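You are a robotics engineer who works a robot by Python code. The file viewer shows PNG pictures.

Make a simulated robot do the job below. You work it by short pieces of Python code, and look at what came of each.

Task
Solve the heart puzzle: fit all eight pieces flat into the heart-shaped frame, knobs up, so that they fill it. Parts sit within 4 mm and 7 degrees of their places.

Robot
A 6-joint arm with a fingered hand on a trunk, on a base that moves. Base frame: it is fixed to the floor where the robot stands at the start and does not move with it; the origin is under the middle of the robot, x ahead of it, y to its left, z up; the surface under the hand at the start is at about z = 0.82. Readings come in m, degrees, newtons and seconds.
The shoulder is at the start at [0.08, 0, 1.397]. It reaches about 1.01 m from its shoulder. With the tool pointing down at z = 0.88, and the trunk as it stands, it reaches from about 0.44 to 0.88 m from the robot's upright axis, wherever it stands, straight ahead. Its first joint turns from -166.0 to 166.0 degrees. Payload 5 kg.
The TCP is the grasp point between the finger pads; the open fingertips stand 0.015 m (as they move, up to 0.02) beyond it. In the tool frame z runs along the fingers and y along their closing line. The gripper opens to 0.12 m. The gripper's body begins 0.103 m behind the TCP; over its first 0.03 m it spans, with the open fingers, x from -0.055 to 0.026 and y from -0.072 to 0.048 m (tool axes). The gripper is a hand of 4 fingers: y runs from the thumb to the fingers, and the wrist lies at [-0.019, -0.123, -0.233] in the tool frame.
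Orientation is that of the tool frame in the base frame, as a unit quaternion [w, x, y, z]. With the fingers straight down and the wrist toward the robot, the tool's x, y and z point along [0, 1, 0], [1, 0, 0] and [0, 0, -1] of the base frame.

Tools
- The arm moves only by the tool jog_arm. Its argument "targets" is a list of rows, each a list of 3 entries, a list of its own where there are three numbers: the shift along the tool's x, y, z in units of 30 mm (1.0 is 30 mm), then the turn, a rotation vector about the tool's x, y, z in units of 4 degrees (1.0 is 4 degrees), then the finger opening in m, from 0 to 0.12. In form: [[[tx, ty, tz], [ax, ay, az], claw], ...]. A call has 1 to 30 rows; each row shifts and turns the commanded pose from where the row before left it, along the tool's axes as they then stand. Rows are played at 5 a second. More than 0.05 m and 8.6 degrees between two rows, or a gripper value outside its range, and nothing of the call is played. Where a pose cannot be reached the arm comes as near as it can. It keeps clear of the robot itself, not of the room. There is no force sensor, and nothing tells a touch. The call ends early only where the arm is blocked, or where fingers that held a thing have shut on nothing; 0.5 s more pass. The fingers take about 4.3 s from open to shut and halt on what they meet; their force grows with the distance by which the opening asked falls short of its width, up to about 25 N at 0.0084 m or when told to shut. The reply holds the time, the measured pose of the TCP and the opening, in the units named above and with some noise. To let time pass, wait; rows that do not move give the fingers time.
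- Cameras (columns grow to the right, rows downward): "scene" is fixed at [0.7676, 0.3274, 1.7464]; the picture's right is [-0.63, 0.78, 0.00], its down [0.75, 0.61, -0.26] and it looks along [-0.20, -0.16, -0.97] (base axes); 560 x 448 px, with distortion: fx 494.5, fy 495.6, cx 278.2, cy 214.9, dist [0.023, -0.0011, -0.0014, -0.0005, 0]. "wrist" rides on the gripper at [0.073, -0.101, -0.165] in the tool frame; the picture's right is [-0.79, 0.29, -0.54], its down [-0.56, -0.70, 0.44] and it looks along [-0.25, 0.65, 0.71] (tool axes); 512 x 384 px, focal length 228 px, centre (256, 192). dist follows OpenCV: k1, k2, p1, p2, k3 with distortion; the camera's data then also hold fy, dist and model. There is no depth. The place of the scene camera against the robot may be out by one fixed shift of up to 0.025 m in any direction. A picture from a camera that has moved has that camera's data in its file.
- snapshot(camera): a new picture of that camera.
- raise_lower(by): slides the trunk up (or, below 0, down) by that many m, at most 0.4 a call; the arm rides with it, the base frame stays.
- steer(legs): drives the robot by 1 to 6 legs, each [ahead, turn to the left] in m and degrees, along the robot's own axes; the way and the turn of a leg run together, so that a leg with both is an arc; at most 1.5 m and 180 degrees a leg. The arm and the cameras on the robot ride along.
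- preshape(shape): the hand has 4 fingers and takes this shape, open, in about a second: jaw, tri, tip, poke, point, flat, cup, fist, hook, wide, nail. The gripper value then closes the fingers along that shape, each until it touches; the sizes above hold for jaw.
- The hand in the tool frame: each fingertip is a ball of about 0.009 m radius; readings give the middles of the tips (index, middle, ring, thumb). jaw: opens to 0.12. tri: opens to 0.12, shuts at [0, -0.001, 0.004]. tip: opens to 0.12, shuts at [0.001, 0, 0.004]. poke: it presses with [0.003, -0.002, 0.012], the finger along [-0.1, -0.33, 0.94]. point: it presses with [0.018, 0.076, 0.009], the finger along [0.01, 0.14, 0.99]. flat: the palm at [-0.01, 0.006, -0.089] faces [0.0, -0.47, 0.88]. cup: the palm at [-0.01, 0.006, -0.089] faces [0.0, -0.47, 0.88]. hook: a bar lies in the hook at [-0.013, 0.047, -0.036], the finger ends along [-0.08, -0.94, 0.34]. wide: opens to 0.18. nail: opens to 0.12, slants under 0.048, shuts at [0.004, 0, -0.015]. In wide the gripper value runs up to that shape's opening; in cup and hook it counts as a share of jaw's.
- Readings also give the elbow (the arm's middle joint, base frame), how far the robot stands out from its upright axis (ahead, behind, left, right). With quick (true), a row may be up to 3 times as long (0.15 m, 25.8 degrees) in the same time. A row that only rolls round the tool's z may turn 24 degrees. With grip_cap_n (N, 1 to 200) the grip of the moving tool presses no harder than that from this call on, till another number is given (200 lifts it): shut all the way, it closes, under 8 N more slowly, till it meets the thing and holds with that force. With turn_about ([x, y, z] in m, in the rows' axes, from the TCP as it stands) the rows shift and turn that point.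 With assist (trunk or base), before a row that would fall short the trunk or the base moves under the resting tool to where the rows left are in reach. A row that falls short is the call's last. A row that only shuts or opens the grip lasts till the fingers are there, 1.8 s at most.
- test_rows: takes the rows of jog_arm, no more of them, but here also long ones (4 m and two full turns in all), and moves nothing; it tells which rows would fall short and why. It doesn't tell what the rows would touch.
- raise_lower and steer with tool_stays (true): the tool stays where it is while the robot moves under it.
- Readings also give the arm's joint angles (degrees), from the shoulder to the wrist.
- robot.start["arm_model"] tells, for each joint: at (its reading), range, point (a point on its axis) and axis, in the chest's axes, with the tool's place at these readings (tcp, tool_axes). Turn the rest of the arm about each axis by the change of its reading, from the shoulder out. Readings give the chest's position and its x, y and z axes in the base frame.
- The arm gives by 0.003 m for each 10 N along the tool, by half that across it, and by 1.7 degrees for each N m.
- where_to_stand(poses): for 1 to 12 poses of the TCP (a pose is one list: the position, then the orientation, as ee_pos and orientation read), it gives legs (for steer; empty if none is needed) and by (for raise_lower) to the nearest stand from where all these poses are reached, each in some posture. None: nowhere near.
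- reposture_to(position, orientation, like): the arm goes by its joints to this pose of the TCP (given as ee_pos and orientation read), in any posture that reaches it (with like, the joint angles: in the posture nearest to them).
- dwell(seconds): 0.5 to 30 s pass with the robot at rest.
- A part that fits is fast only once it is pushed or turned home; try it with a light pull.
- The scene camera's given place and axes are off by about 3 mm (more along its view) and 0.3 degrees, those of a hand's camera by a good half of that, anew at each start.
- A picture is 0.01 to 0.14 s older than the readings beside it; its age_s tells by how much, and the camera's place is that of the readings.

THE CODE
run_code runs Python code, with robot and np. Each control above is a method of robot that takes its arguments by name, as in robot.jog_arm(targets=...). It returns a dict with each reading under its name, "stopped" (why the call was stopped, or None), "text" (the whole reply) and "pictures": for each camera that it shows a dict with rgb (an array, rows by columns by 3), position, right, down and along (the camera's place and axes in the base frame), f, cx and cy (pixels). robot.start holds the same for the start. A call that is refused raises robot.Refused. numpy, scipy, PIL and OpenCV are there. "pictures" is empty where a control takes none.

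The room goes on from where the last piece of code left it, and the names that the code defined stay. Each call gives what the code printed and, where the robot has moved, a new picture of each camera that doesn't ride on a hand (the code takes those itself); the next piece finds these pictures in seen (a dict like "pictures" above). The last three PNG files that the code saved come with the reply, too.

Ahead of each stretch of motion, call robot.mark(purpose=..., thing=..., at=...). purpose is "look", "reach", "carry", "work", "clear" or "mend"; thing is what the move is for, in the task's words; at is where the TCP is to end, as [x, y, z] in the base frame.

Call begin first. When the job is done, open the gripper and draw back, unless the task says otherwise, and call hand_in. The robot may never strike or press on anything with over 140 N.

Request:
begin()

```text
The code runs in /workdir/runs/start0.
clock: 0.0
ee_pos: [0.7125, -0.0558, 1.0559]
orientation: [0.0, 0.707, 0.707, 0.0]
finger_gap: 0.1195
shape: jaw
fingertips: [[0.0078, 0.0681, 0.004], [-0.0148, 0.0691, 0.0043], [-0.0361, 0.0692, -0.0003], [0.0, -0.0688, 0.0017]]
joint angles: [8.3, 32.3, 0.0, 103.5, 5.1, -99.1, -5.9]
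elbow: [0.3293, -0.0361, 1.0726]
trunk travel left (down, up): [-0.676, 0.164]
robot x, y, heading: [-0.0016, -0.0003, -0.0]
stands out: [0.804, 0.296, 0.338, 0.338]
chest position: [0.0, -0.0006, 1.3966]
chest axes: [[1.0, 0.0, -0.0001], [0.0, 1.0, 0.0], [0.0001, 0.0, 1.0]]
at 0 s; pictures: scene
```

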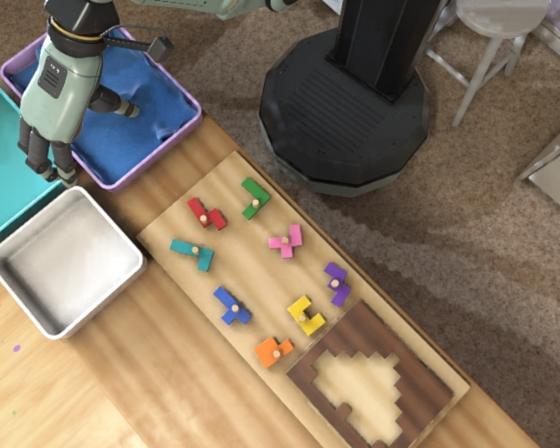

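```python
import cv2, json
from PIL import Image
s=robot.start
for k,v in s.items():
    if k not in('pictures',): print(k, v)
for c,p in s['pictures'].items():
    print(c,{k:v for k,v in p.items() if k!='rgb'})
r=robot.snapshot(camera='scene')
sc=r['pictures']['scene']
r2=robot.snapshot(camera='wrist')
w=r2['pictures']['wrist']
print({k:v for k,v in w.items() if k!='rgb'})
Image.fromarray(w['rgb']).resize((1024,768),Image.LANCZOS).save('w.png')
Image.fromarray(sc['rgb'][140:448,130:480]).resize((1400,1232),Image.LANCZOS).save('s.png')
```

```text
stopped None
text clock: 0.0
ee_pos: [0.7125, -0.0558, 1.0559]
orientation: [0.0, 0.707, 0.707, 0.0]
finger_gap: 0.1195
shape: jaw
fingertips: [[0.0078, 0.0681, 0.004], [-0.0148, 0.0691, 0.0043], [-0.0361, 0.0692, -0.0003], [0.0, -0.0688, 0.0017]]
joint angles: [8.3, 32.3, 0.0, 103.5, 5.1, -99.1, -5.9]
elbow: [0.3293, -0.0361, 1.0726]
trunk travel left (down, up): [-0.676, 0.164]
robot x, y, heading: [-0.0016, -0.0003, -0.0]
stands out: [0.804, 0.296, 0.338, 0.338]
chest position: [0.0, -0.0006, 1.3966]
chest axes: [[1.0, 0.0, -0.0001], [0.0, 1.0, 0.0], [0.0001, 0.0, 1.0]]
clock 0.0
ee_pos [0.7125, -0.0558, 1.0559]
orientation [0.0, 0.707, 0.707, 0.0]
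finger_gap 0.1195
shape jaw
fingertips [[0.0078, 0.0681, 0.004], [-0.0148, 0.0691, 0.0043], [-0.0361, 0.0692, -0.0003], [0.0, -0.0688, 0.0017]]
joint angles [8.3, 32.3, 0.0, 103.5, 5.1, -99.1, -5.9]
elbow [0.3293, -0.0361, 1.0726]
trunk travel left (down, up) [-0.676, 0.164]
robot x, y, heading [-0.0016, -0.0003, -0.0]
stands out [0.804, 0.296, 0.338, 0.338]
chest position [0.0, -0.0006, 1.3966]
chest axes [[1.0, 0.0, -0.0001], [0.0, 1.0, 0.0], [0.0001, 0.0, 1.0]]
arm_model {'at': [8.35, 32.3, 0.0, 103.5, 5.07, -99.06, -5.89], 'range': [[-164.0, 164.0], [-66.0, 124.0], [0.0, 0.0], [2.0, 147.0], [-164.0, 164.0], [-115.0, 115.0], [-172.0, 172.0]], 'point': [[0.0799, 0.0, 0.1051], [0.0799, 0.0, 0.0001], [0.1445, -0.0094, -0.1031], [0.3275, -0.0363, -0.3233], [0.43, -0.0514, -0.2723], [0.5894, -0.0747, -0.1066], [0.6315, -0.0748, -0.1625]], 'axis': [[0.0001, 0.0, -1.0], [-0.1452, -0.9894, 0.0], [0.0, 0.0, 0.0], [-0.1452, -0.9894, 0.0], [0.6896, -0.1012, 0.7171], [-0.0819, -0.9947, -0.0616], [0.6019, -0.0001, -0.7986]], 'slides': [False, False, False, False, False, False, False], 'tcp': [0.7123, -0.0553, -0.3396], 'tool_axes': [[0.0, 1.0, -0.0002], [1.0, 0.0, 0.0001], [0.0001, -0.0002, -1.0]]}
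scene {'position': array([0.7676, 0.3274, 1.7464]), 'right': array([-0.6279,  0.7783,  0.    ]), 'down': array([ 0.7523,  0.6069, -0.2564]), 'along': array([-0.1996, -0.161 , -0.9666]), 'f': 494.5, 'cx': 278.2, 'cy': 214.9, 'fy': 495.6, 'dist': array([ 0.023 , -0.0011, -0.0014, -0.0005,  0.    ]), 'model': 'radial', 'age_s': 0.025}
wrist {'position': array([0.612 , 0.0181, 1.2227]), 'right': array([ 0.2873, -0.7894,  0.5426]), 'down': array([-0.7   , -0.5596, -0.4435]), 'along': array([ 0.6538, -0.2524, -0.7134]), 'f': 228.1, 'cx': 256.0, 'cy': 192.0, 'age_s': 0.033}
{'position': array([0.612 , 0.0181, 1.2227]), 'right': array([ 0.2873, -0.7894,  0.5426]), 'down': array([-0.7   , -0.5596, -0.4435]), 'along': array([ 0.6538, -0.2524, -0.7134]), 'f': 228.1, 'cx': 256.0, 'cy': 192.0, 'age_s': 0.033}
at 0 s; pictures: w.png, s.png
```

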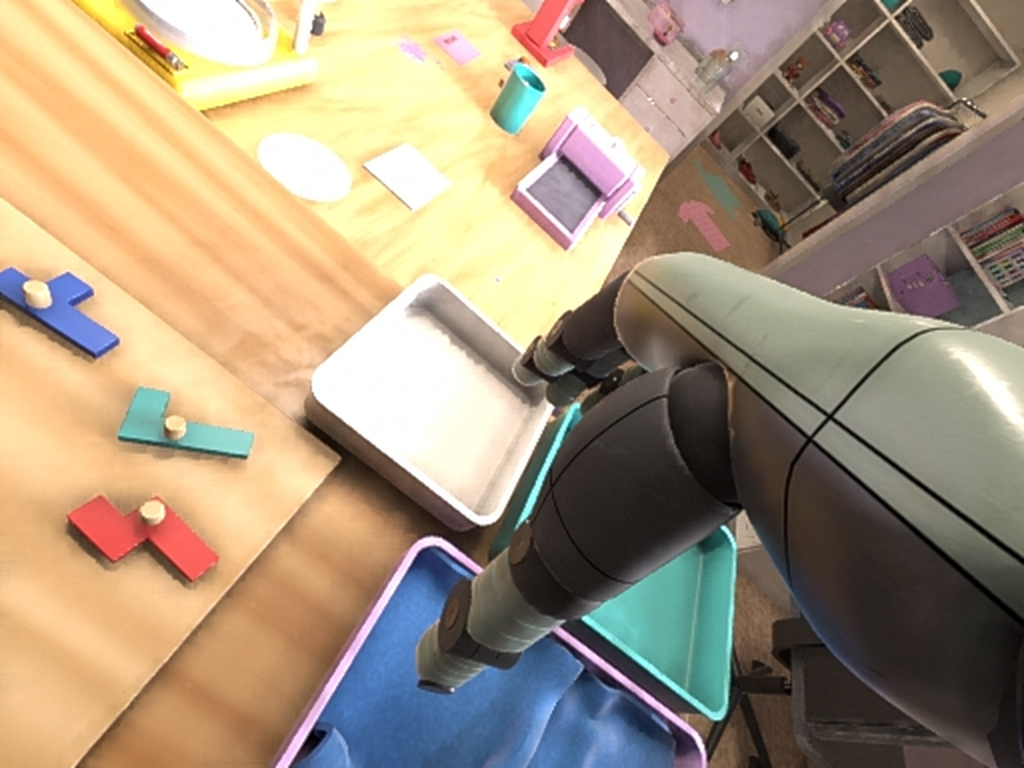

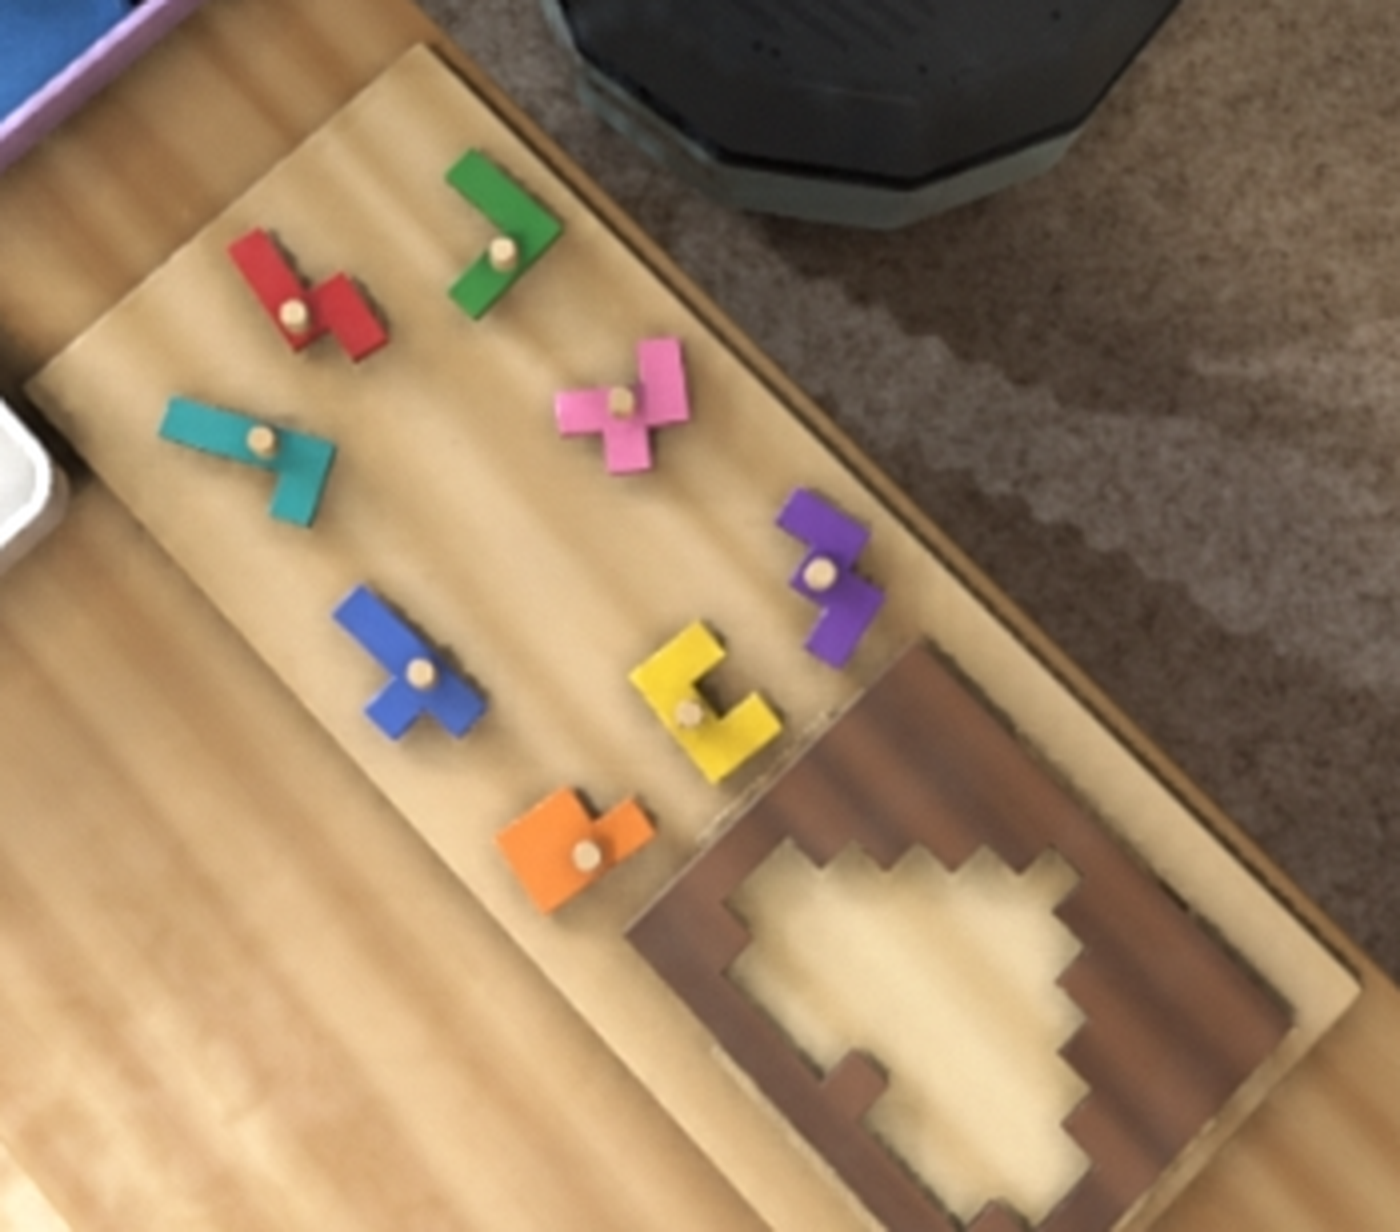

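```python
def avg(cam,n=8):
    ims=[]
    for i in range(n):
        r=robot.snapshot(camera=cam); p=r['pictures'][cam]; ims.append(p['rgb'].astype(np.float32))
    p=dict(p); p['rgb']=np.mean(ims,0); p['read']={k:v for k,v in r.items() if k not in('pictures','text')}
    return p
def Rcam(c):
    R=np.array([c['right'],c['down'],c['along']],float)
    U,_,Vt=np.linalg.svd(R); return U@Vt
def proj(c,P):
    P=np.asarray(P,float); q=(P-np.array(c['position']))@Rcam(c).T
    x=q[...,0]/q[...,2]; y=q[...,1]/q[...,2]
    if 'dist' in c:
        k1,k2,p1,p2,k3=c['dist']; r2=x*x+y*y; f=1+k1*r2+k2*r2*r2+k3*r2**3
        x,y=x*f+2*p1*x*y+p2*(r2+2*x*x), y*f+p1*(r2+2*y*y)+2*p2*x*y
    return np.stack([c['f']*x+c['cx'],c.get('fy',c['f'])*y+c['cy']],-1)
def ray(c,uv):
    uv=np.asarray(uv,float).reshape(-1,2)
    K=np.array([[c['f'],0,c['cx']],[0,c.get('fy',c['f']),c['cy']],[0,0,1]])
    n=cv2.undistortPoints(uv.reshape(-1,1,2),K,np.array(c.get('dist',np.zeros(5)),float)).reshape(-1,2)
    return np.c_[n,np.ones(len(n))]@Rcam(c)
def bp(c,uv,z):
    d=ray(c,uv); o=np.array(c['position']); return o+d*((z-o[2])/d[:,2])[:,None]
def ortho(c,x0,x1,y0,y1,z,res=0.0005):
    # image: up=+x, left=+y
    xs=np.arange(x1,x0,-res); ys=np.arange(y1,y0,-res)
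    X,Y=np.meshgrid(xs,ys,indexing='ij')
    uv=proj(c,np.stack([X,Y,np.full_like(X,z)],-1)).astype(np.float32)
    return np.clip(cv2.remap(c['rgb'].astype(np.float32),uv[...,0],uv[...,1],cv2.INTER_CUBIC),0,255).astype(np.uint8)
def grid(im,x1,y1,res,step=0.05):
    im=im.copy(); H,W=im.shape[:2]
    for x in np.arange(np.floor(x1/step)*step,x1-H*res,-step):
        r=int(round((x1-x)/res)); cv2.line(im,(0,r),(12,r),(255,255,255),1); cv2.putText(im,'%.2f'%x,(14,r+4),0,0.45,(255,255,255),1)
    for y in np.arange(np.floor(y1/step)*step,y1-W*res,-step):
        r=int(round((y1-y)/res)); cv2.line(im,(r,0),(r,12),(255,255,255),1); cv2.putText(im,'%.2f'%y,(r-15,26),0,0.45,(255,255,255),1)
    return im
S0=avg('scene',12); W0=avg('wrist',8)
print(S0['read'])
im=ortho(S0,0.40,0.85,0.0,0.68,0.835,0.0005)
Image.fromarray(grid(im,0.85,0.68,0.0005)).save('o.png')
im=ortho(W0,0.40,0.85,0.0,0.68,0.835,0.0005)
Image.fromarray(grid(im,0.85,0.68,0.0005)).save('ow.png')
```

```text
{'stopped': None, 'taken': ''}
at 0 s; pictures: o.png, ow.png
```

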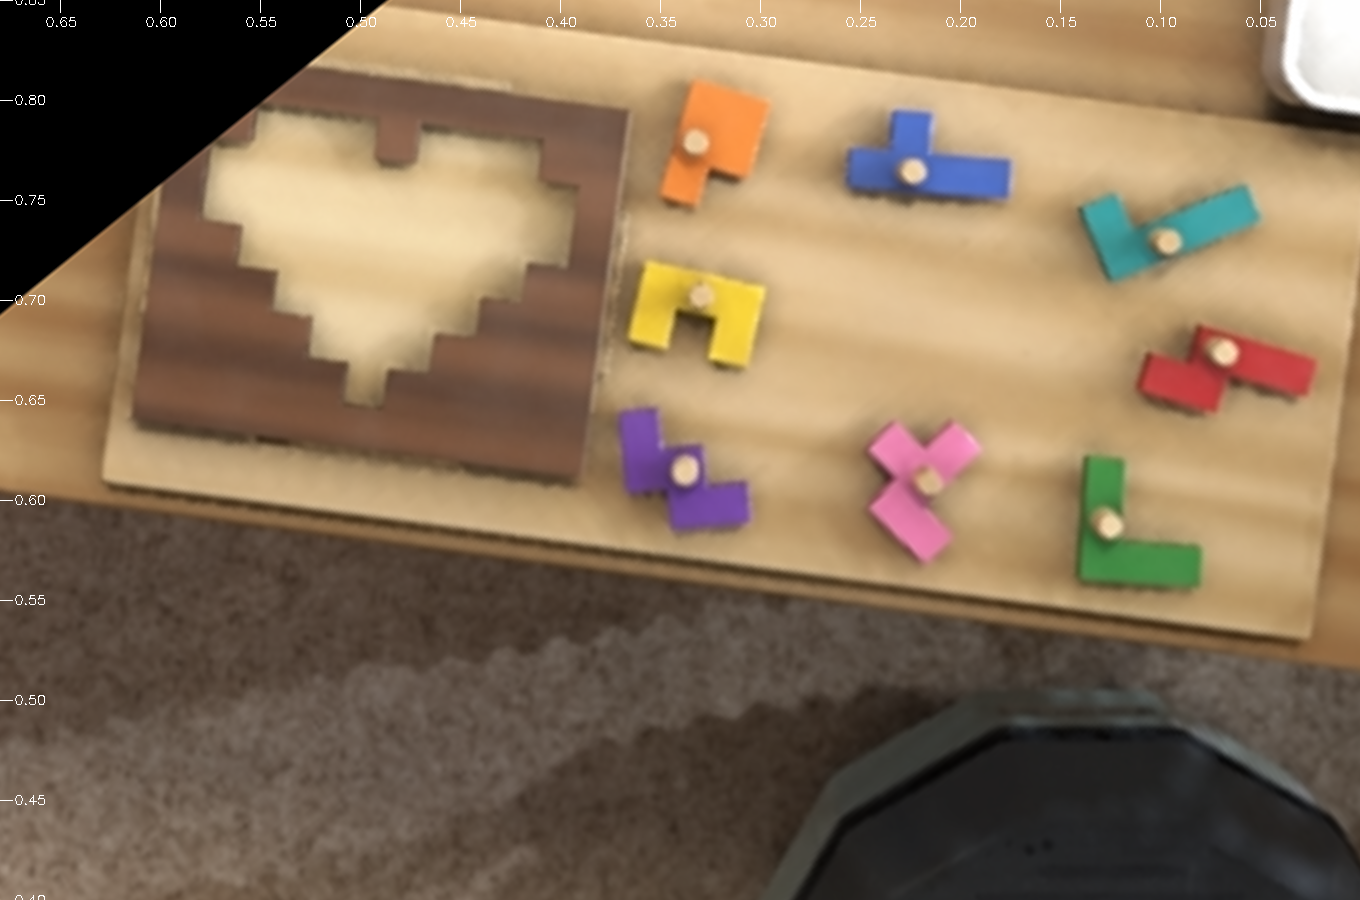

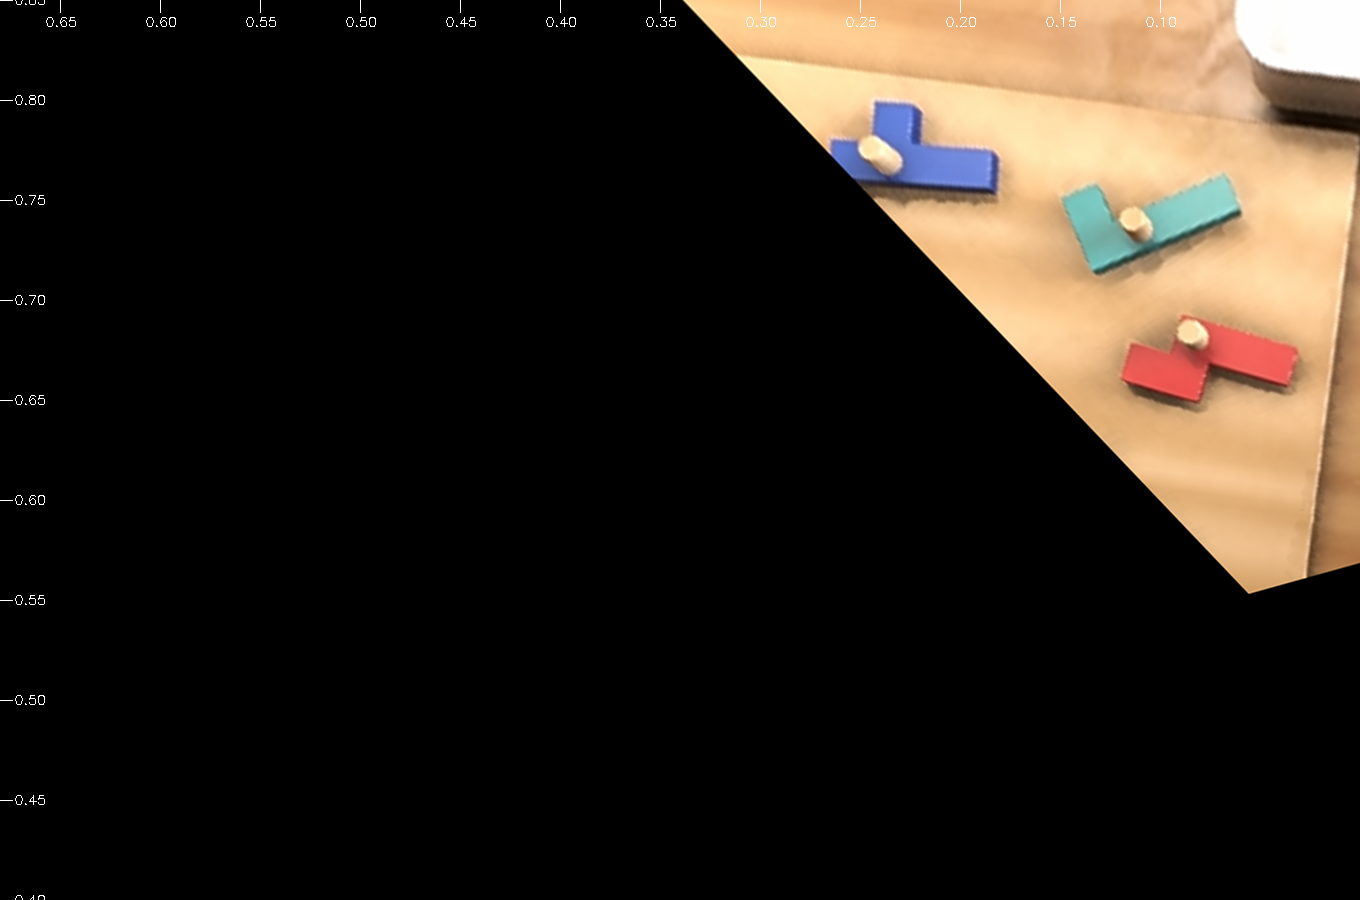

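```python
shapes={'orange':([(0,0),(0,1),(1,0),(1,1),(2,0)],(1,0)),
'blue':([(0,1),(1,0),(1,1),(1,2),(1,3)],(1,1)),
'teal':([(0,0),(1,0),(1,1),(1,2),(1,3)],(1,1)),
'yellow':([(0,0),(0,1),(0,2),(1,0),(1,2)],(0,1)),
'red':([(0,1),(0,2),(0,3),(1,0),(1,1)],(0,1)),
'purple':([(0,0),(1,0),(1,1),(2,1),(2,2)],(1,1)),
'pink':([(0,2),(1,2),(1,1),(1,0),(2,1)],(1,1)),
'green':([(0,0),(1,0),(2,0),(2,1),(2,2)],(1,0))}
# local xy cells: x=-row, y=-col, relative to the knob
cells={k:[(-(r-kn[0]),-(c-kn[1])) for r,c in v] for k,(v,kn) in shapes.items()}
rows=[[1,2,3,5,6,7],range(9),range(9),range(1,8),range(2,7),range(3,6),[4]]
heart={(3-r,4-c) for r,cs in enumerate(rows) for c in cs}
def rot(cs,k):
    for _ in range(k%4): cs=[(-y,x) for x,y in cs]
    return cs
sols=[]
def solve(free,left,cur):
    if not left: sols.append(dict(cur)); return
    t=min(free)
    for n in left:
        for k in range(4):
            cs=rot(cells[n],k); m=min(cs); o=(t[0]-m[0],t[1]-m[1])
            S={(x+o[0],y+o[1]) for x,y in cs}
            if S<=free:
                cur[n]=(o,k); solve(free-S,[q for q in left if q!=n],cur); del cur[n]
solve(heart,list(cells),{})
ang0={'orange':-16,'blue':-4,'teal':23,'yellow':-13,'red':-17,'purple':7,'pink':-135,'green':-3}
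print(len(sols))
for s_ in sols:
    g=[['.']*9 for _ in range(7)]
    for n,(o,k) in s_.items():
        for x,y in rot(cells[n],k):
            ch={'pink':'f'}.get(n,n[0]); g[3-(x+o[0])][4-(y+o[1])]=ch.upper() if (x,y)==(0,0) else ch
    print('\n'.join(' '.join(r) for r in g))
    print({n:(o,k,int((k*90-7-ang0[n]+180)%360-180)) for n,(o,k) in s_.items()})
Image.fromarray(np.clip(W0['rgb'],0,255).astype(np.uint8)[120:310,0:180]).resize((1260,1330),Image.BICUBIC).save('w.png')
```

```text
1
. o t b . g G g .
o O t B b g y Y y
o o T b r g y f y
. t t b r f F f .
. . p p R r f . .
. . . P p r . . .
. . . . p . . . .
{'purple': ((-2, 1), 2, 166), 'red': ((-1, 0), 1, 100), 'pink': ((0, -2), 0, 128), 'blue': ((2, 1), 3, -93), 'teal': ((1, 2), 1, 60), 'yellow': ((2, -3), 0, 6), 'green': ((3, -2), 3, -94), 'orange': ((2, 3), 2, -171)}
at 0 s; pictures: w.png
```

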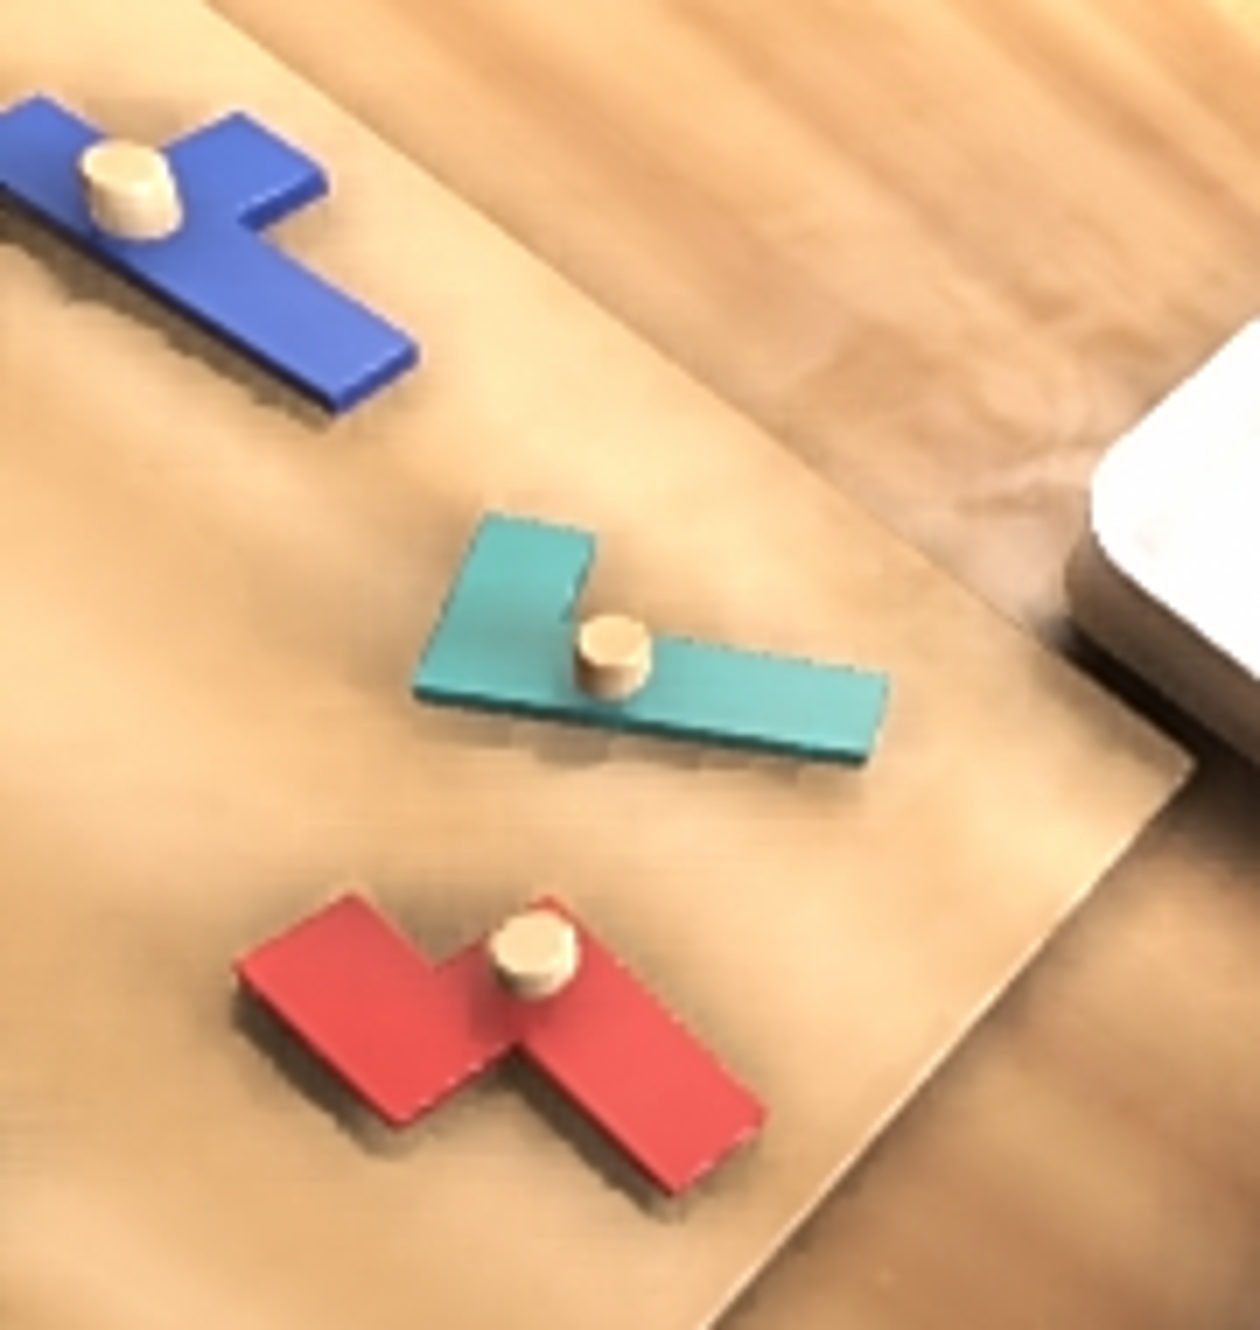

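```python
from scipy.spatial.transform import Rotation as Rot
from scipy.optimize import least_squares
SOL=sols[0]
im=ortho(S0,-0.7,0.9,-0.6,1.2,0.0,0.0015)
Image.fromarray(grid(im,0.9,1.2,0.0015,0.1)).save('o.png')
Image.fromarray(np.clip(S0['rgb'],0,255).astype(np.uint8)).resize((1400,1120),Image.BICUBIC).save('s.png')
AM=robot.start['arm_model']
J=[0,1,3,4,5,6]
q0=np.array(AM['at'])[J]; PT=np.array(AM['point'])[J]; AX=np.array(AM['axis'])[J]; AX/=np.linalg.norm(AX,axis=1)[:,None]
RG=np.array(AM['range'])[J]
def fk(q,full=False):
    R=np.eye(3); t=np.zeros(3); pts=[]
    for i in range(6):
        pts.append(R@PT[i]+t)
        Ri=cv2.Rodrigues(AX[i]*np.radians(q[i]-q0[i]))[0]
        t=t+R@(PT[i]-Ri@PT[i]); R=R@Ri
    p=R@np.array(AM['tcp'])+t; Rt=R@np.array(AM['tool_axes']).T
    return (p,Rt,pts) if full else (p,Rt)
R0=np.array([[0,1,0],[1,0,0],[0,0,-1.]]).T
def Rz(a):
    a=np.radians(a); return np.array([[np.cos(a),-np.sin(a),0],[np.sin(a),np.cos(a),0],[0,0,1]])
def Rtool(yaw): return Rz(yaw)@R0
def ik(p,R,base,qi=None):
    bx,by,bh,bz=base
    pc=Rz(-bh)@(np.array(p)-[bx,by,bz]); Rc=Rz(-bh)@R
    def f(q):
        a,b=fk(q); return np.r_[(a-pc),0.2*cv2.Rodrigues(b@Rc.T)[0].ravel()]
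    qi=q0 if qi is None else qi
    r=least_squares(f,np.clip(qi,RG[:,0]+.01,RG[:,1]-.01),bounds=(RG[:,0],RG[:,1]),x_scale=50,max_nfev=60)
    return r.x,np.linalg.norm(r.fun)
for bz in(1.397,1.48):
  for d in (0.40,0.5,0.6,0.66):
    out=[]
    for sgn in(1,-1):
        q=q0; last=None
        for yaw in range(0,181,10):
            q,e=ik([d,0,0.85],Rtool(sgn*yaw),(0,0,0,bz),q)
            q2,e2=ik([d,0,0.90],Rtool(sgn*yaw),(0,0,0,bz),q)
            if max(e,e2)>1e-3:
                if yaw==0: out.append('fail0')
                else: break
            last=(sgn*yaw,q.round().tolist())
        out.append(last)
    print(bz,d,out)
```

```text
1.397 0.4 [(60, [23.0, -10.0, 122.0, 38.0, -104.0, -71.0]), (-60, [-22.0, -15.0, 127.0, -38.0, -102.0, 70.0])]
1.397 0.5 [(70, [17.0, 6.0, 105.0, 38.0, -105.0, -75.0]), (-70, [-17.0, 1.0, 111.0, -39.0, -106.0, 74.0])]
1.397 0.6 [(90, [13.0, 26.0, 76.0, 38.0, -108.0, -93.0]), (-80, [-14.0, 17.0, 90.0, -39.0, -106.0, 82.0])]
1.397 0.66 [(110, [10.0, 44.0, 44.0, 33.0, -106.0, -115.0]), (-90, [-12.0, 29.0, 71.0, -38.0, -106.0, 94.0])]
1.48 0.4 [(90, [20.0, -3.0, 101.0, 37.0, -109.0, -101.0]), (-80, [-23.0, -11.0, 109.0, -37.0, -104.0, 95.0])]
1.48 0.5 [(100, [14.0, 14.0, 81.0, 35.0, -108.0, -107.0]), (-90, [-17.0, 5.0, 92.0, -37.0, -106.0, 99.0])]
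1.48 0.6 [(130, [8.0, 41.0, 35.0, 25.0, -104.0, -137.0]), (-110, [-13.0, 27.0, 61.0, -32.0, -107.0, 118.0])]
1.48 0.66 [(100, [11.0, 46.0, 25.0, 34.0, -87.0, -117.0]), (-120, [-11.0, 49.0, 20.0, -27.0, -94.0, 135.0])]
at 0 s; pictures: o.png, s.png
```

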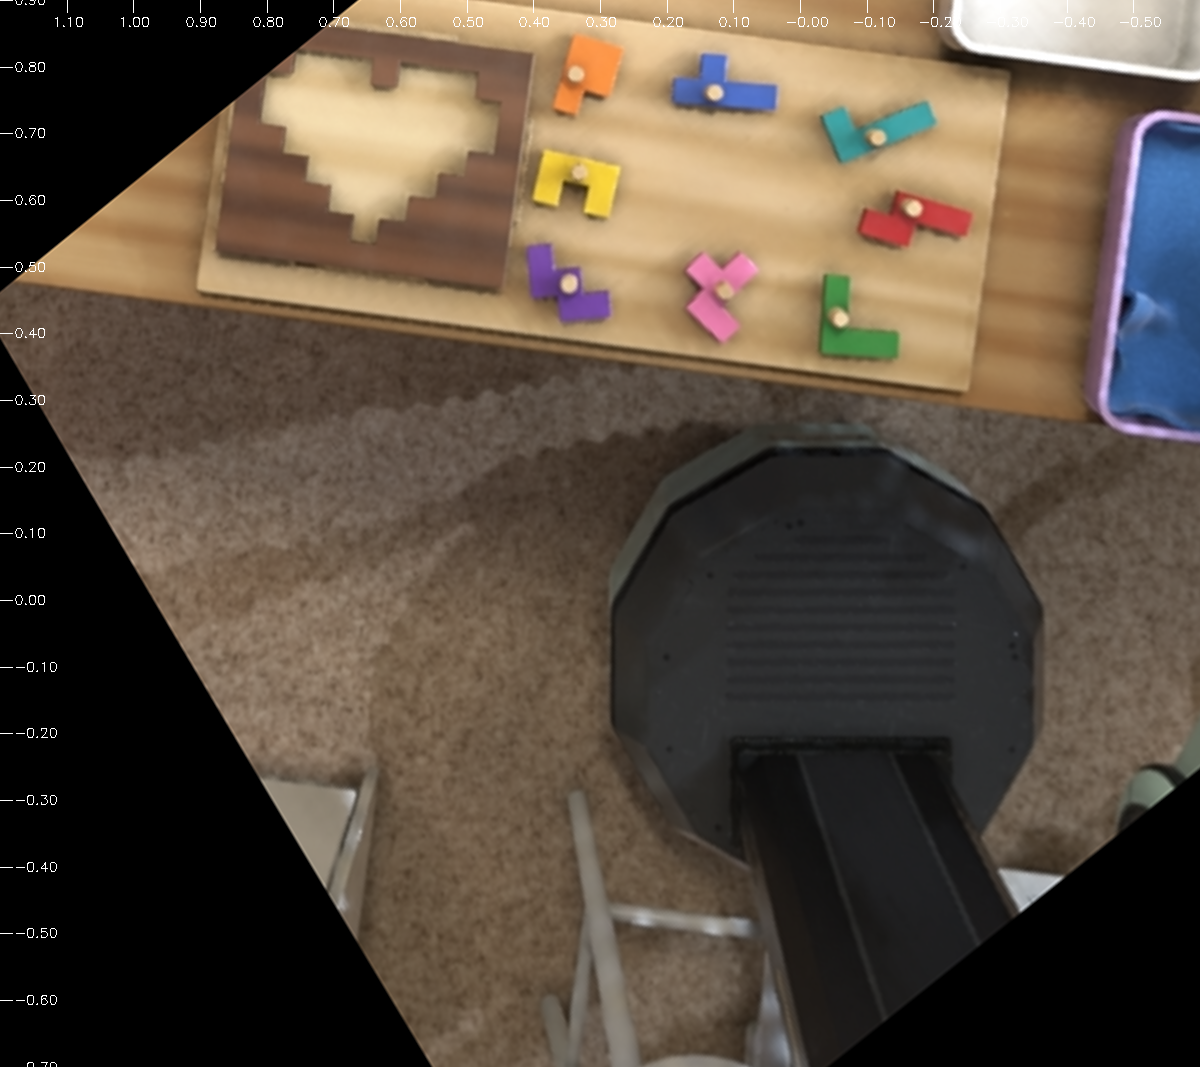

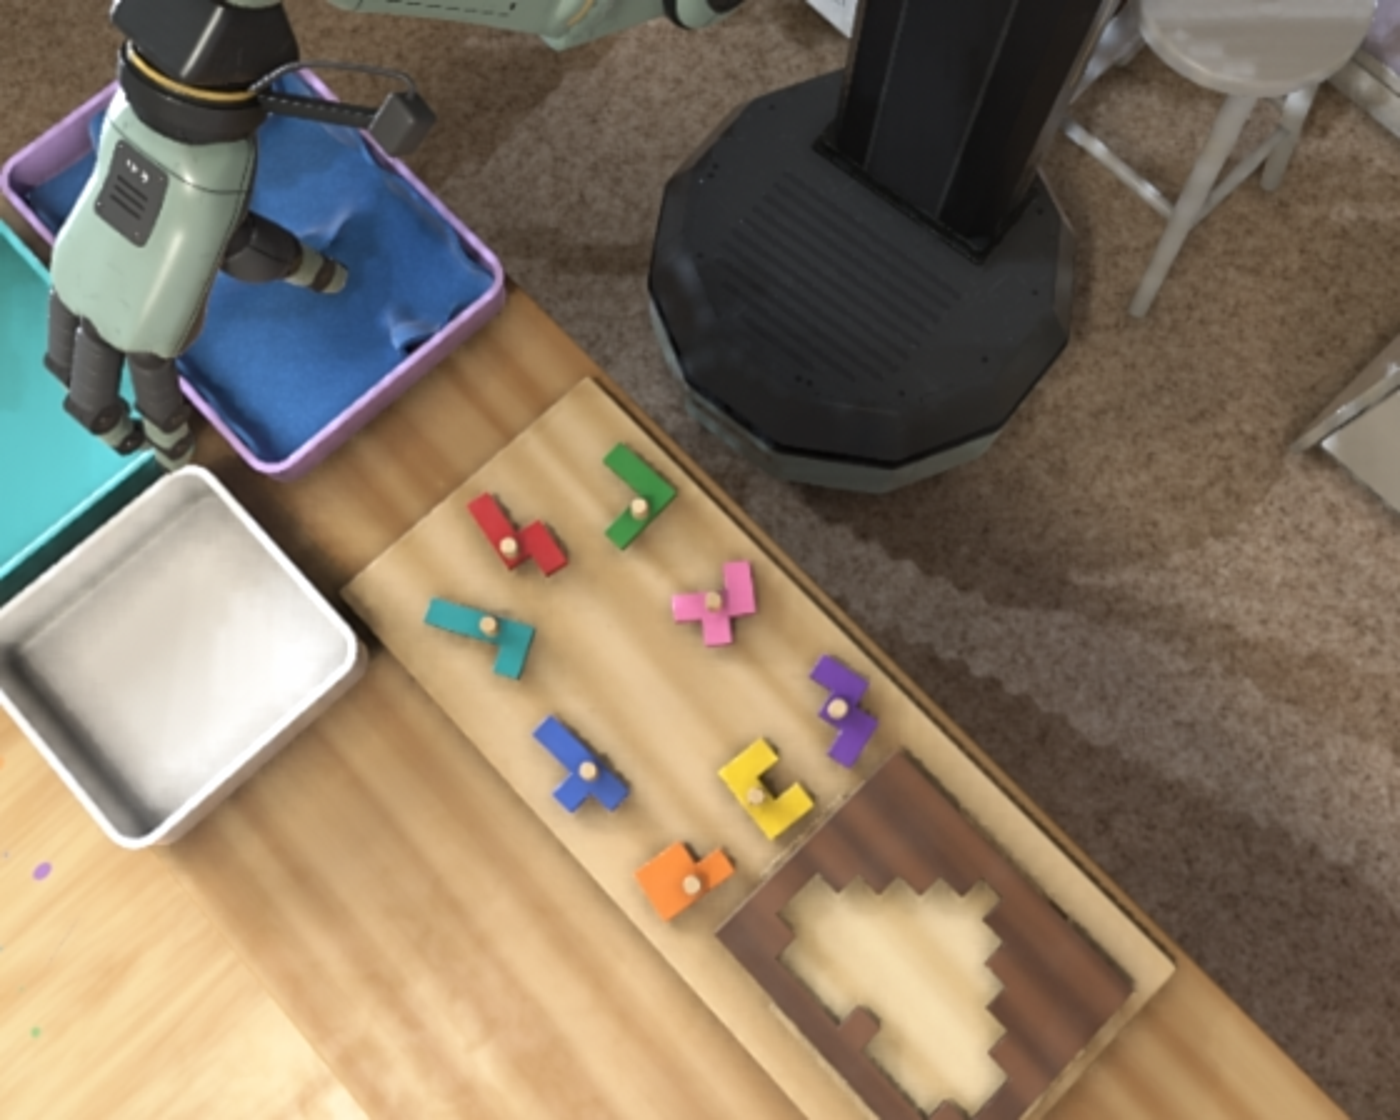

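```python
import time
K0={'orange':(0.779,0.333),'blue':(0.764,0.226),'teal':(0.730,0.101),'yellow':(0.703,0.330),'red':(0.676,0.074),'purple':(0.618,0.338),'pink':(0.612,0.218),'green':(0.591,0.130)}
K0={k:np.array(v)+[0.004,0.008] for k,v in K0.items()}
FC=np.array([0.718,0.490])+[0.004,0.008]; FA=-7
def slot(n): return FC+(Rz(FA)[:2,:2]@np.array(SOL[n][0]))*0.02
dY={n:(k*90+FA-ang0[n]+180)%360-180 for n,(o,k) in SOL.items()}
# quick analytic check: wrist centre + joint5 angle
WC=np.array(AM['tool_axes'])@(PT[4]-np.array(AM['tcp'])); A6=np.array(AM['tool_axes'])@AX[5]
print(WC,A6)
def yrange(p,base):
    res=[]
    sh=np.array(base[:2])+0.08*np.array([np.cos(np.radians(base[2])),np.sin(np.radians(base[2]))])
    d0=int(round(np.degrees(np.arctan2(p[1]-sh[1],p[0]-sh[0]))/5)*5)
    for sgn in(-1,1):
        q=q0; last=None
        for yaw in [0,30,55]+list(range(65,150,5)):
            y=d0+sgn*yaw
            q,e=ik([*p,0.845],Rtool(y),base,q); q2,e2=ik([*p,0.895],Rtool(y),base,q)
            if max(e,e2)>5e-4 or q[2]<28: break
            last=y
        res.append(last)
    return res
t=time.time()
for base in [(0.15,0.36,0,1.47),(0.17,0.38,0,1.48),(0.17,0.36,20,1.47),(0.19,0.38,0,1.50)]:
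    print(base)
    for n in SOL:
        a=yrange(K0[n],base); b=yrange(slot(n),base)
        try: print('  ',n,dY[n],a,b,'place yaw in',max(a[0]+dY[n],b[0]),min(a[1]+dY[n],b[1]), ('alt',a[0]+dY[n]+360,b[1]) if n=='orange' else '')
        except: print('  ',n,a,b)
print(time.time()-t)
```

```text
[-0.0194466  -0.1228767  -0.23300841] [5.97186390e-05 6.01806425e-01 7.98642009e-01]
(0.15, 0.36, 0, 1.47)
   purple 166 [-90, 90] [-80, 130] place yaw in 76 130 
   red 100 [-140, 100] [-85, 130] place yaw in -40 130 
   pink 128 [-110, 75] [-90, 125] place yaw in 18 125 
   blue -93 [-140, 100] [-115, 125] place yaw in -115 7 
   teal 60 [-150, 80] [-100, 135] place yaw in -90 135 
   yellow 6 [-100, 105] [-100, 140] place yaw in -94 111 
   green -94 [-125, 65] [-120, 120] place yaw in -120 -29 
   orange -171 [-130, 110] [-100, 120] place yaw in -100 -61 ('alt', 59, 120)
(0.17, 0.38, 0, 1.48)
   purple 166 [-95, 90] [-80, 125] place yaw in 71 125 
   red 100 [-150, 95] [-85, 125] place yaw in -50 125 
   pink 128 [-115, 75] [-90, 120] place yaw in 13 120 
   blue -93 [-135, 105] [-100, 140] place yaw in -100 12 
   teal 60 [-155, 80] [-95, 150] place yaw in -95 140 
   yellow 6 [-105, 100] [-100, 130] place yaw in -99 106 
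   green -94 [-130, 65] [-110, 130] place yaw in -110 -29 
   orange -171 [-120, 115] [-110, 130] place yaw in -110 -56 ('alt', 69, 130)
(0.17, 0.36, 20, 1.47)
   purple 166 [-95, 85] [-80, 120] place yaw in 71 120 
   red 100 [-145, 95] [-85, 120] place yaw in -45 120 
   pink 128 [-115, 70] [-90, 115] place yaw in 13 115 
   blue -93 [-135, 100] [-100, 140] place yaw in -100 7 
   teal 60 [-155, 80] [-90, 145] place yaw in -90 140 
   yellow 6 [-105, 100] [-100, 125] place yaw in -99 106 
   green -94 [-130, 60] [-105, 130] place yaw in -105 -34 
   orange -171 [-120, 115] [-105, 135] place yaw in -105 -56 ('alt', 69, 135)
(0.19, 0.38, 0, 1.5)
   purple 166 [-100, 90] [-85, 130] place yaw in 66 130 
   red 100 [-155, 95] [-90, 130] place yaw in -55 130 
   pink 128 [-120, 75] [-95, 125] place yaw in 8 125 
   blue -93 [-140, 105] [-105, 145] place yaw in -105 12 
   teal 60 [-160, 80] [-95, 155] place yaw in -95 140 
   yellow 6 [-105, 105] [-105, 135] place yaw in -99 111 
   green -94 [-135, 65] [-110, 135] place yaw in -110 -29 
   orange -171 [-125, 120] [-115, 135] place yaw in -115 -51 ('alt', 64, 135)
19.76680588722229
at 0 s; pictures: none, as the robot has not moved
```

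```python
p=robot.start['ee_pos']; q=q0; ok=True
for b in [(0,0,0),(0,0,30),(0,0,67),(0.05,0.12,67),(0.1,0.24,67),(0.15,0.36,67),(0.15,0.36,40),(0.15,0.36,10)]:
    q,e=ik(p,R0,(*b,1.472),q); print(b,q.round(),round(e,4)); ok&=e<1e-3
def show(r):
    print({k:r[k] for k in('stopped','clock','ee_pos','orientation','finger_gap','fingertips','joint angles','robot x, y, heading','chest position') if k in r})
if ok:
    robot.mark(purpose='reach',thing='heart puzzle pieces',at=p)
    r=robot.raise_lower(by=0.075,tool_stays=True); show(r)
    r=robot.steer(legs=[[0,67],[0.39,0],[0,-57]],tool_stays=True); show(r); print(r['text'])
    LAST=r
```

```text
(0, 0, 0) [  8.  26.  99.   5. -89.  -7.] 0.0
(0, 0, 30) [ 42.  29.  95.   7. -87. -10.] 0.0
(0, 0, 67) [ 82.  34.  85.   9. -83. -13.] 0.0
(0.05, 0.12, 67) [ 95.  34.  85.  16. -86. -24.] 0.0
(0.1, 0.24, 67) [107.  38.  79.  23. -87. -36.] 0.0
(0.15, 0.36, 67) [118.  46.  63.  28. -84. -48.] 0.0
(0.15, 0.36, 40) [ 92.  40.  74.  28. -90. -46.] 0.0
(0.15, 0.36, 10) [ 61.  34.  85.  28. -93. -43.] 0.0
{'stopped': None, 'clock': 1.7, 'ee_pos': [0.7123, -0.0558, 1.0562], 'orientation': [-0.001, 0.707, 0.707, 0.0], 'finger_gap': 0.1197, 'fingertips': [[0.0078, 0.0681, 0.004], [-0.0148, 0.0691, 0.0043], [-0.0361, 0.0692, -0.0003], [-0.0005, -0.0695, 0.0023]], 'joint angles': [8.3, 26.5, 0.0, 99.0, 5.0, -88.8, -6.8], 'robot x, y, heading': [-0.0016, -0.0003, -0.0], 'chest position': [0.0007, -0.0, 1.4703]}
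{'stopped': None, 'clock': 27.9, 'ee_pos': [0.716, -0.0524, 1.0566], 'orientation': [0.002, 0.705, 0.709, -0.001], 'finger_gap': 0.1197, 'fingertips': [[0.0078, 0.0681, 0.004], [-0.0148, 0.0691, 0.0043], [-0.0361, 0.0692, -0.0003], [-0.0005, -0.0695, 0.0023]], 'joint angles': [62.0, 34.6, 0.0, 84.6, 27.8, -93.3, -43.2], 'robot x, y, heading': [0.1465, 0.3591, 11.2], 'chest position': [0.1496, 0.3625, 1.4715]}
clock: 27.9
ee_pos: [0.716, -0.0524, 1.0566]
orientation: [0.002, 0.705, 0.709, -0.001]
finger_gap: 0.1197
shape: jaw
fingertips: [[0.0078, 0.0681, 0.004], [-0.0148, 0.0691, 0.0043], [-0.0361, 0.0692, -0.0003], [-0.0005, -0.0695, 0.0023]]
joint angles: [62.0, 34.6, 0.0, 84.6, 27.8, -93.3, -43.2]
elbow: [0.395, 0.1747, 1.1556]
trunk travel left (down, up): [-0.75, 0.09]
robot x, y, heading: [0.1465, 0.3591, 11.2]
stands out: [0.566, 0.296, 0.338, 0.579]
chest position: [0.1496, 0.3625, 1.4715]
chest axes: [[0.9813, 0.1925, 0.0], [-0.1925, 0.9813, 0.0002], [0.0001, -0.0002, 1.0]]
at 28 s; pictures: scene
```

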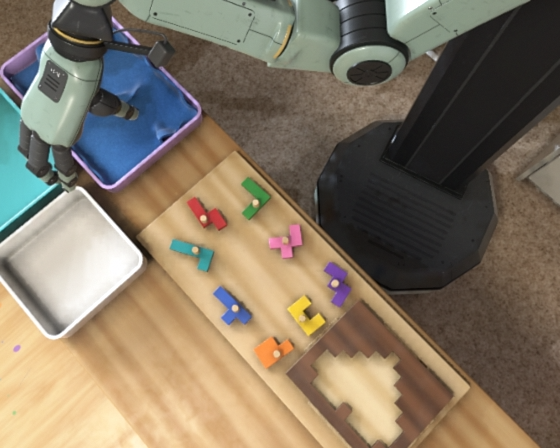

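```python
def avg(cam,n=6):
    ims=[];ps=[]
    for i in range(n):
        p=robot.snapshot(camera=cam)['pictures'][cam]; ims.append(p['rgb'].astype(np.float32)); ps.append(p)
    p=dict(p); p['rgb']=np.mean(ims[1:],0)
    for k in('position','right','down','along'):
        a=np.array([q[k] for q in ps[1:]]); p[k]=a.mean(0); p['sd_'+k]=a.std(0)
    return p
def quatR(q): return Rot.from_quat([q[1],q[2],q[3],q[0]]).as_matrix()
# nominal mount from the start readings
RM=Rcam(W0)@R0       # rows: cam axes in the tool frame
TM=R0.T@(W0['position']-np.array(robot.start['ee_pos']))
print(RM.round(4),TM)
def toolpose(c):
    R=Rcam(c).T@RM; return c['position']-R@TM,R
def yawof(R): M=R@R0.T; return np.degrees(np.arctan2(M[1,0]-M[0,1],M[0,0]+M[1,1]))
W1=avg('wrist'); print(W1['sd_position'],W1['sd_along'],toolpose(W1))
CMD={'p':np.array(LAST['ee_pos']),'R':toolpose(W1)[1],'g':0.12}
def mkrows(poses):
    p,R=CMD['p'].copy(),CMD['R'].copy(); rows=[]
    for pn,Rn,g in poses:
        rows.append([(R.T@(pn-p)/0.03).tolist(),(np.degrees(Rot.from_matrix(R.T@Rn).as_rotvec())/4).tolist(),float(g)]); p,R=np.array(pn),Rn
    return rows
def play(poses,**kw):
    global LAST
    for i in range(0,len(poses),30):
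        ch=poses[i:i+30]; r=robot.jog_arm(targets=mkrows(ch),**kw); LAST=r
        CMD.update(p=np.array(ch[-1][0],float),R=ch[-1][1],g=ch[-1][2])
        if r['stopped']: print('STOPPED',r['text']); break
    print('t',r['clock'],'pos',r['ee_pos'],'err mm',((np.array(r['ee_pos'])-CMD['p'])*1e3).round(1),'rot err',np.degrees(Rot.from_matrix(quatR(r['orientation'])@CMD['R'].T).as_rotvec()).round(2),'gap',r['finger_gap'],'q',r['joint angles'],'chest',r['chest position'])
    return r
def ease(n):
    # trapezoid-like profile
    m=min(3,max(1,n//3)); v=np.array([min(1,(i+1)/(m+1),(n-i)/(m+1)) for i in range(n)]); return np.cumsum(v)/v.sum()
def line(p1,R1,g1=None,step=0.035,astep=8.0,nmin=1):
    p0,Ra,g0=CMD['p'],CMD['R'],CMD['g']; g1=g0 if g1 is None else g1; p1=np.array(p1,float)
    rv=Rot.from_matrix(R1@Ra.T).as_rotvec(); n=nmin
    while True:
        s=ease(n); ds=np.diff(np.r_[0,s]).max()
        if ds*np.linalg.norm(p1-p0)<=step and ds*np.degrees(np.linalg.norm(rv))<=astep: break
        n+=1
    return [(p0+(p1-p0)*u,Rot.from_rotvec(rv*u).as_matrix()@Ra,g0+(g1-g0)*u) for u in s]
def save(c,name='w.png',k=2.5):
    im=np.clip(c['rgb'],0,255).astype(np.uint8); Image.fromarray(im).resize((int(im.shape[1]*k),int(im.shape[0]*k)),Image.BICUBIC).save(name)
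robot.mark(purpose='reach',thing='yellow piece',at=[0.707,0.338,0.85])
r=robot.preshape(shape='tri'); show(r)
r=play(line([0.711,0.15,0.975],Rtool(0),0.07)); print(r['fingertips'], r['pictures'].keys())
W2=avg('wrist'); save(W2)
```

```text
[[-0.7894  0.2873 -0.5426]
 [-0.5596 -0.7     0.4435]
 [-0.2524  0.6538  0.7134]] [ 0.0739 -0.1005 -0.1668]
[0. 0. 0.] [0. 0. 0.] (array([ 0.71524162, -0.05127844,  1.05446463]), array([[-0.0065171 ,  0.99997671, -0.00202427],
       [ 0.9999663 ,  0.0065069 , -0.00500526],
       [-0.00499197, -0.00205682, -0.99998542]]))
{'stopped': None, 'clock': 28.8, 'ee_pos': [0.7161, -0.0522, 1.0567], 'orientation': [0.002, 0.705, 0.709, -0.001], 'finger_gap': 0.1185, 'fingertips': [[0.0107, 0.0679, 0.0042], [-0.0107, 0.0699, 0.0047], [-0.0332, -0.0083, -0.0632], [-0.0005, -0.0695, 0.0023]], 'joint angles': [62.0, 34.6, 0.0, 84.6, 27.8, -93.3, -43.1], 'robot x, y, heading': [0.1465, 0.3591, 11.2], 'chest position': [0.1496, 0.3625, 1.4715]}
t 31.3 pos [0.7105, 0.1501, 0.9759] err mm [-0.5  0.1  0.9] rot err [-0.32 -0.32 -0.32] gap 0.0644 q [45.5, 11.4, 0.0, 107.1, 19.8, -86.4, -29.7] chest [0.1495, 0.3627, 1.4715]
[[0.0114, 0.0405, 0.0051], [-0.0109, 0.0419, 0.0038], [-0.0334, -0.0076, -0.0676], [0.0, -0.0394, 0.004]] dict_keys([])
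at 31 s; pictures: scene, w.png
```

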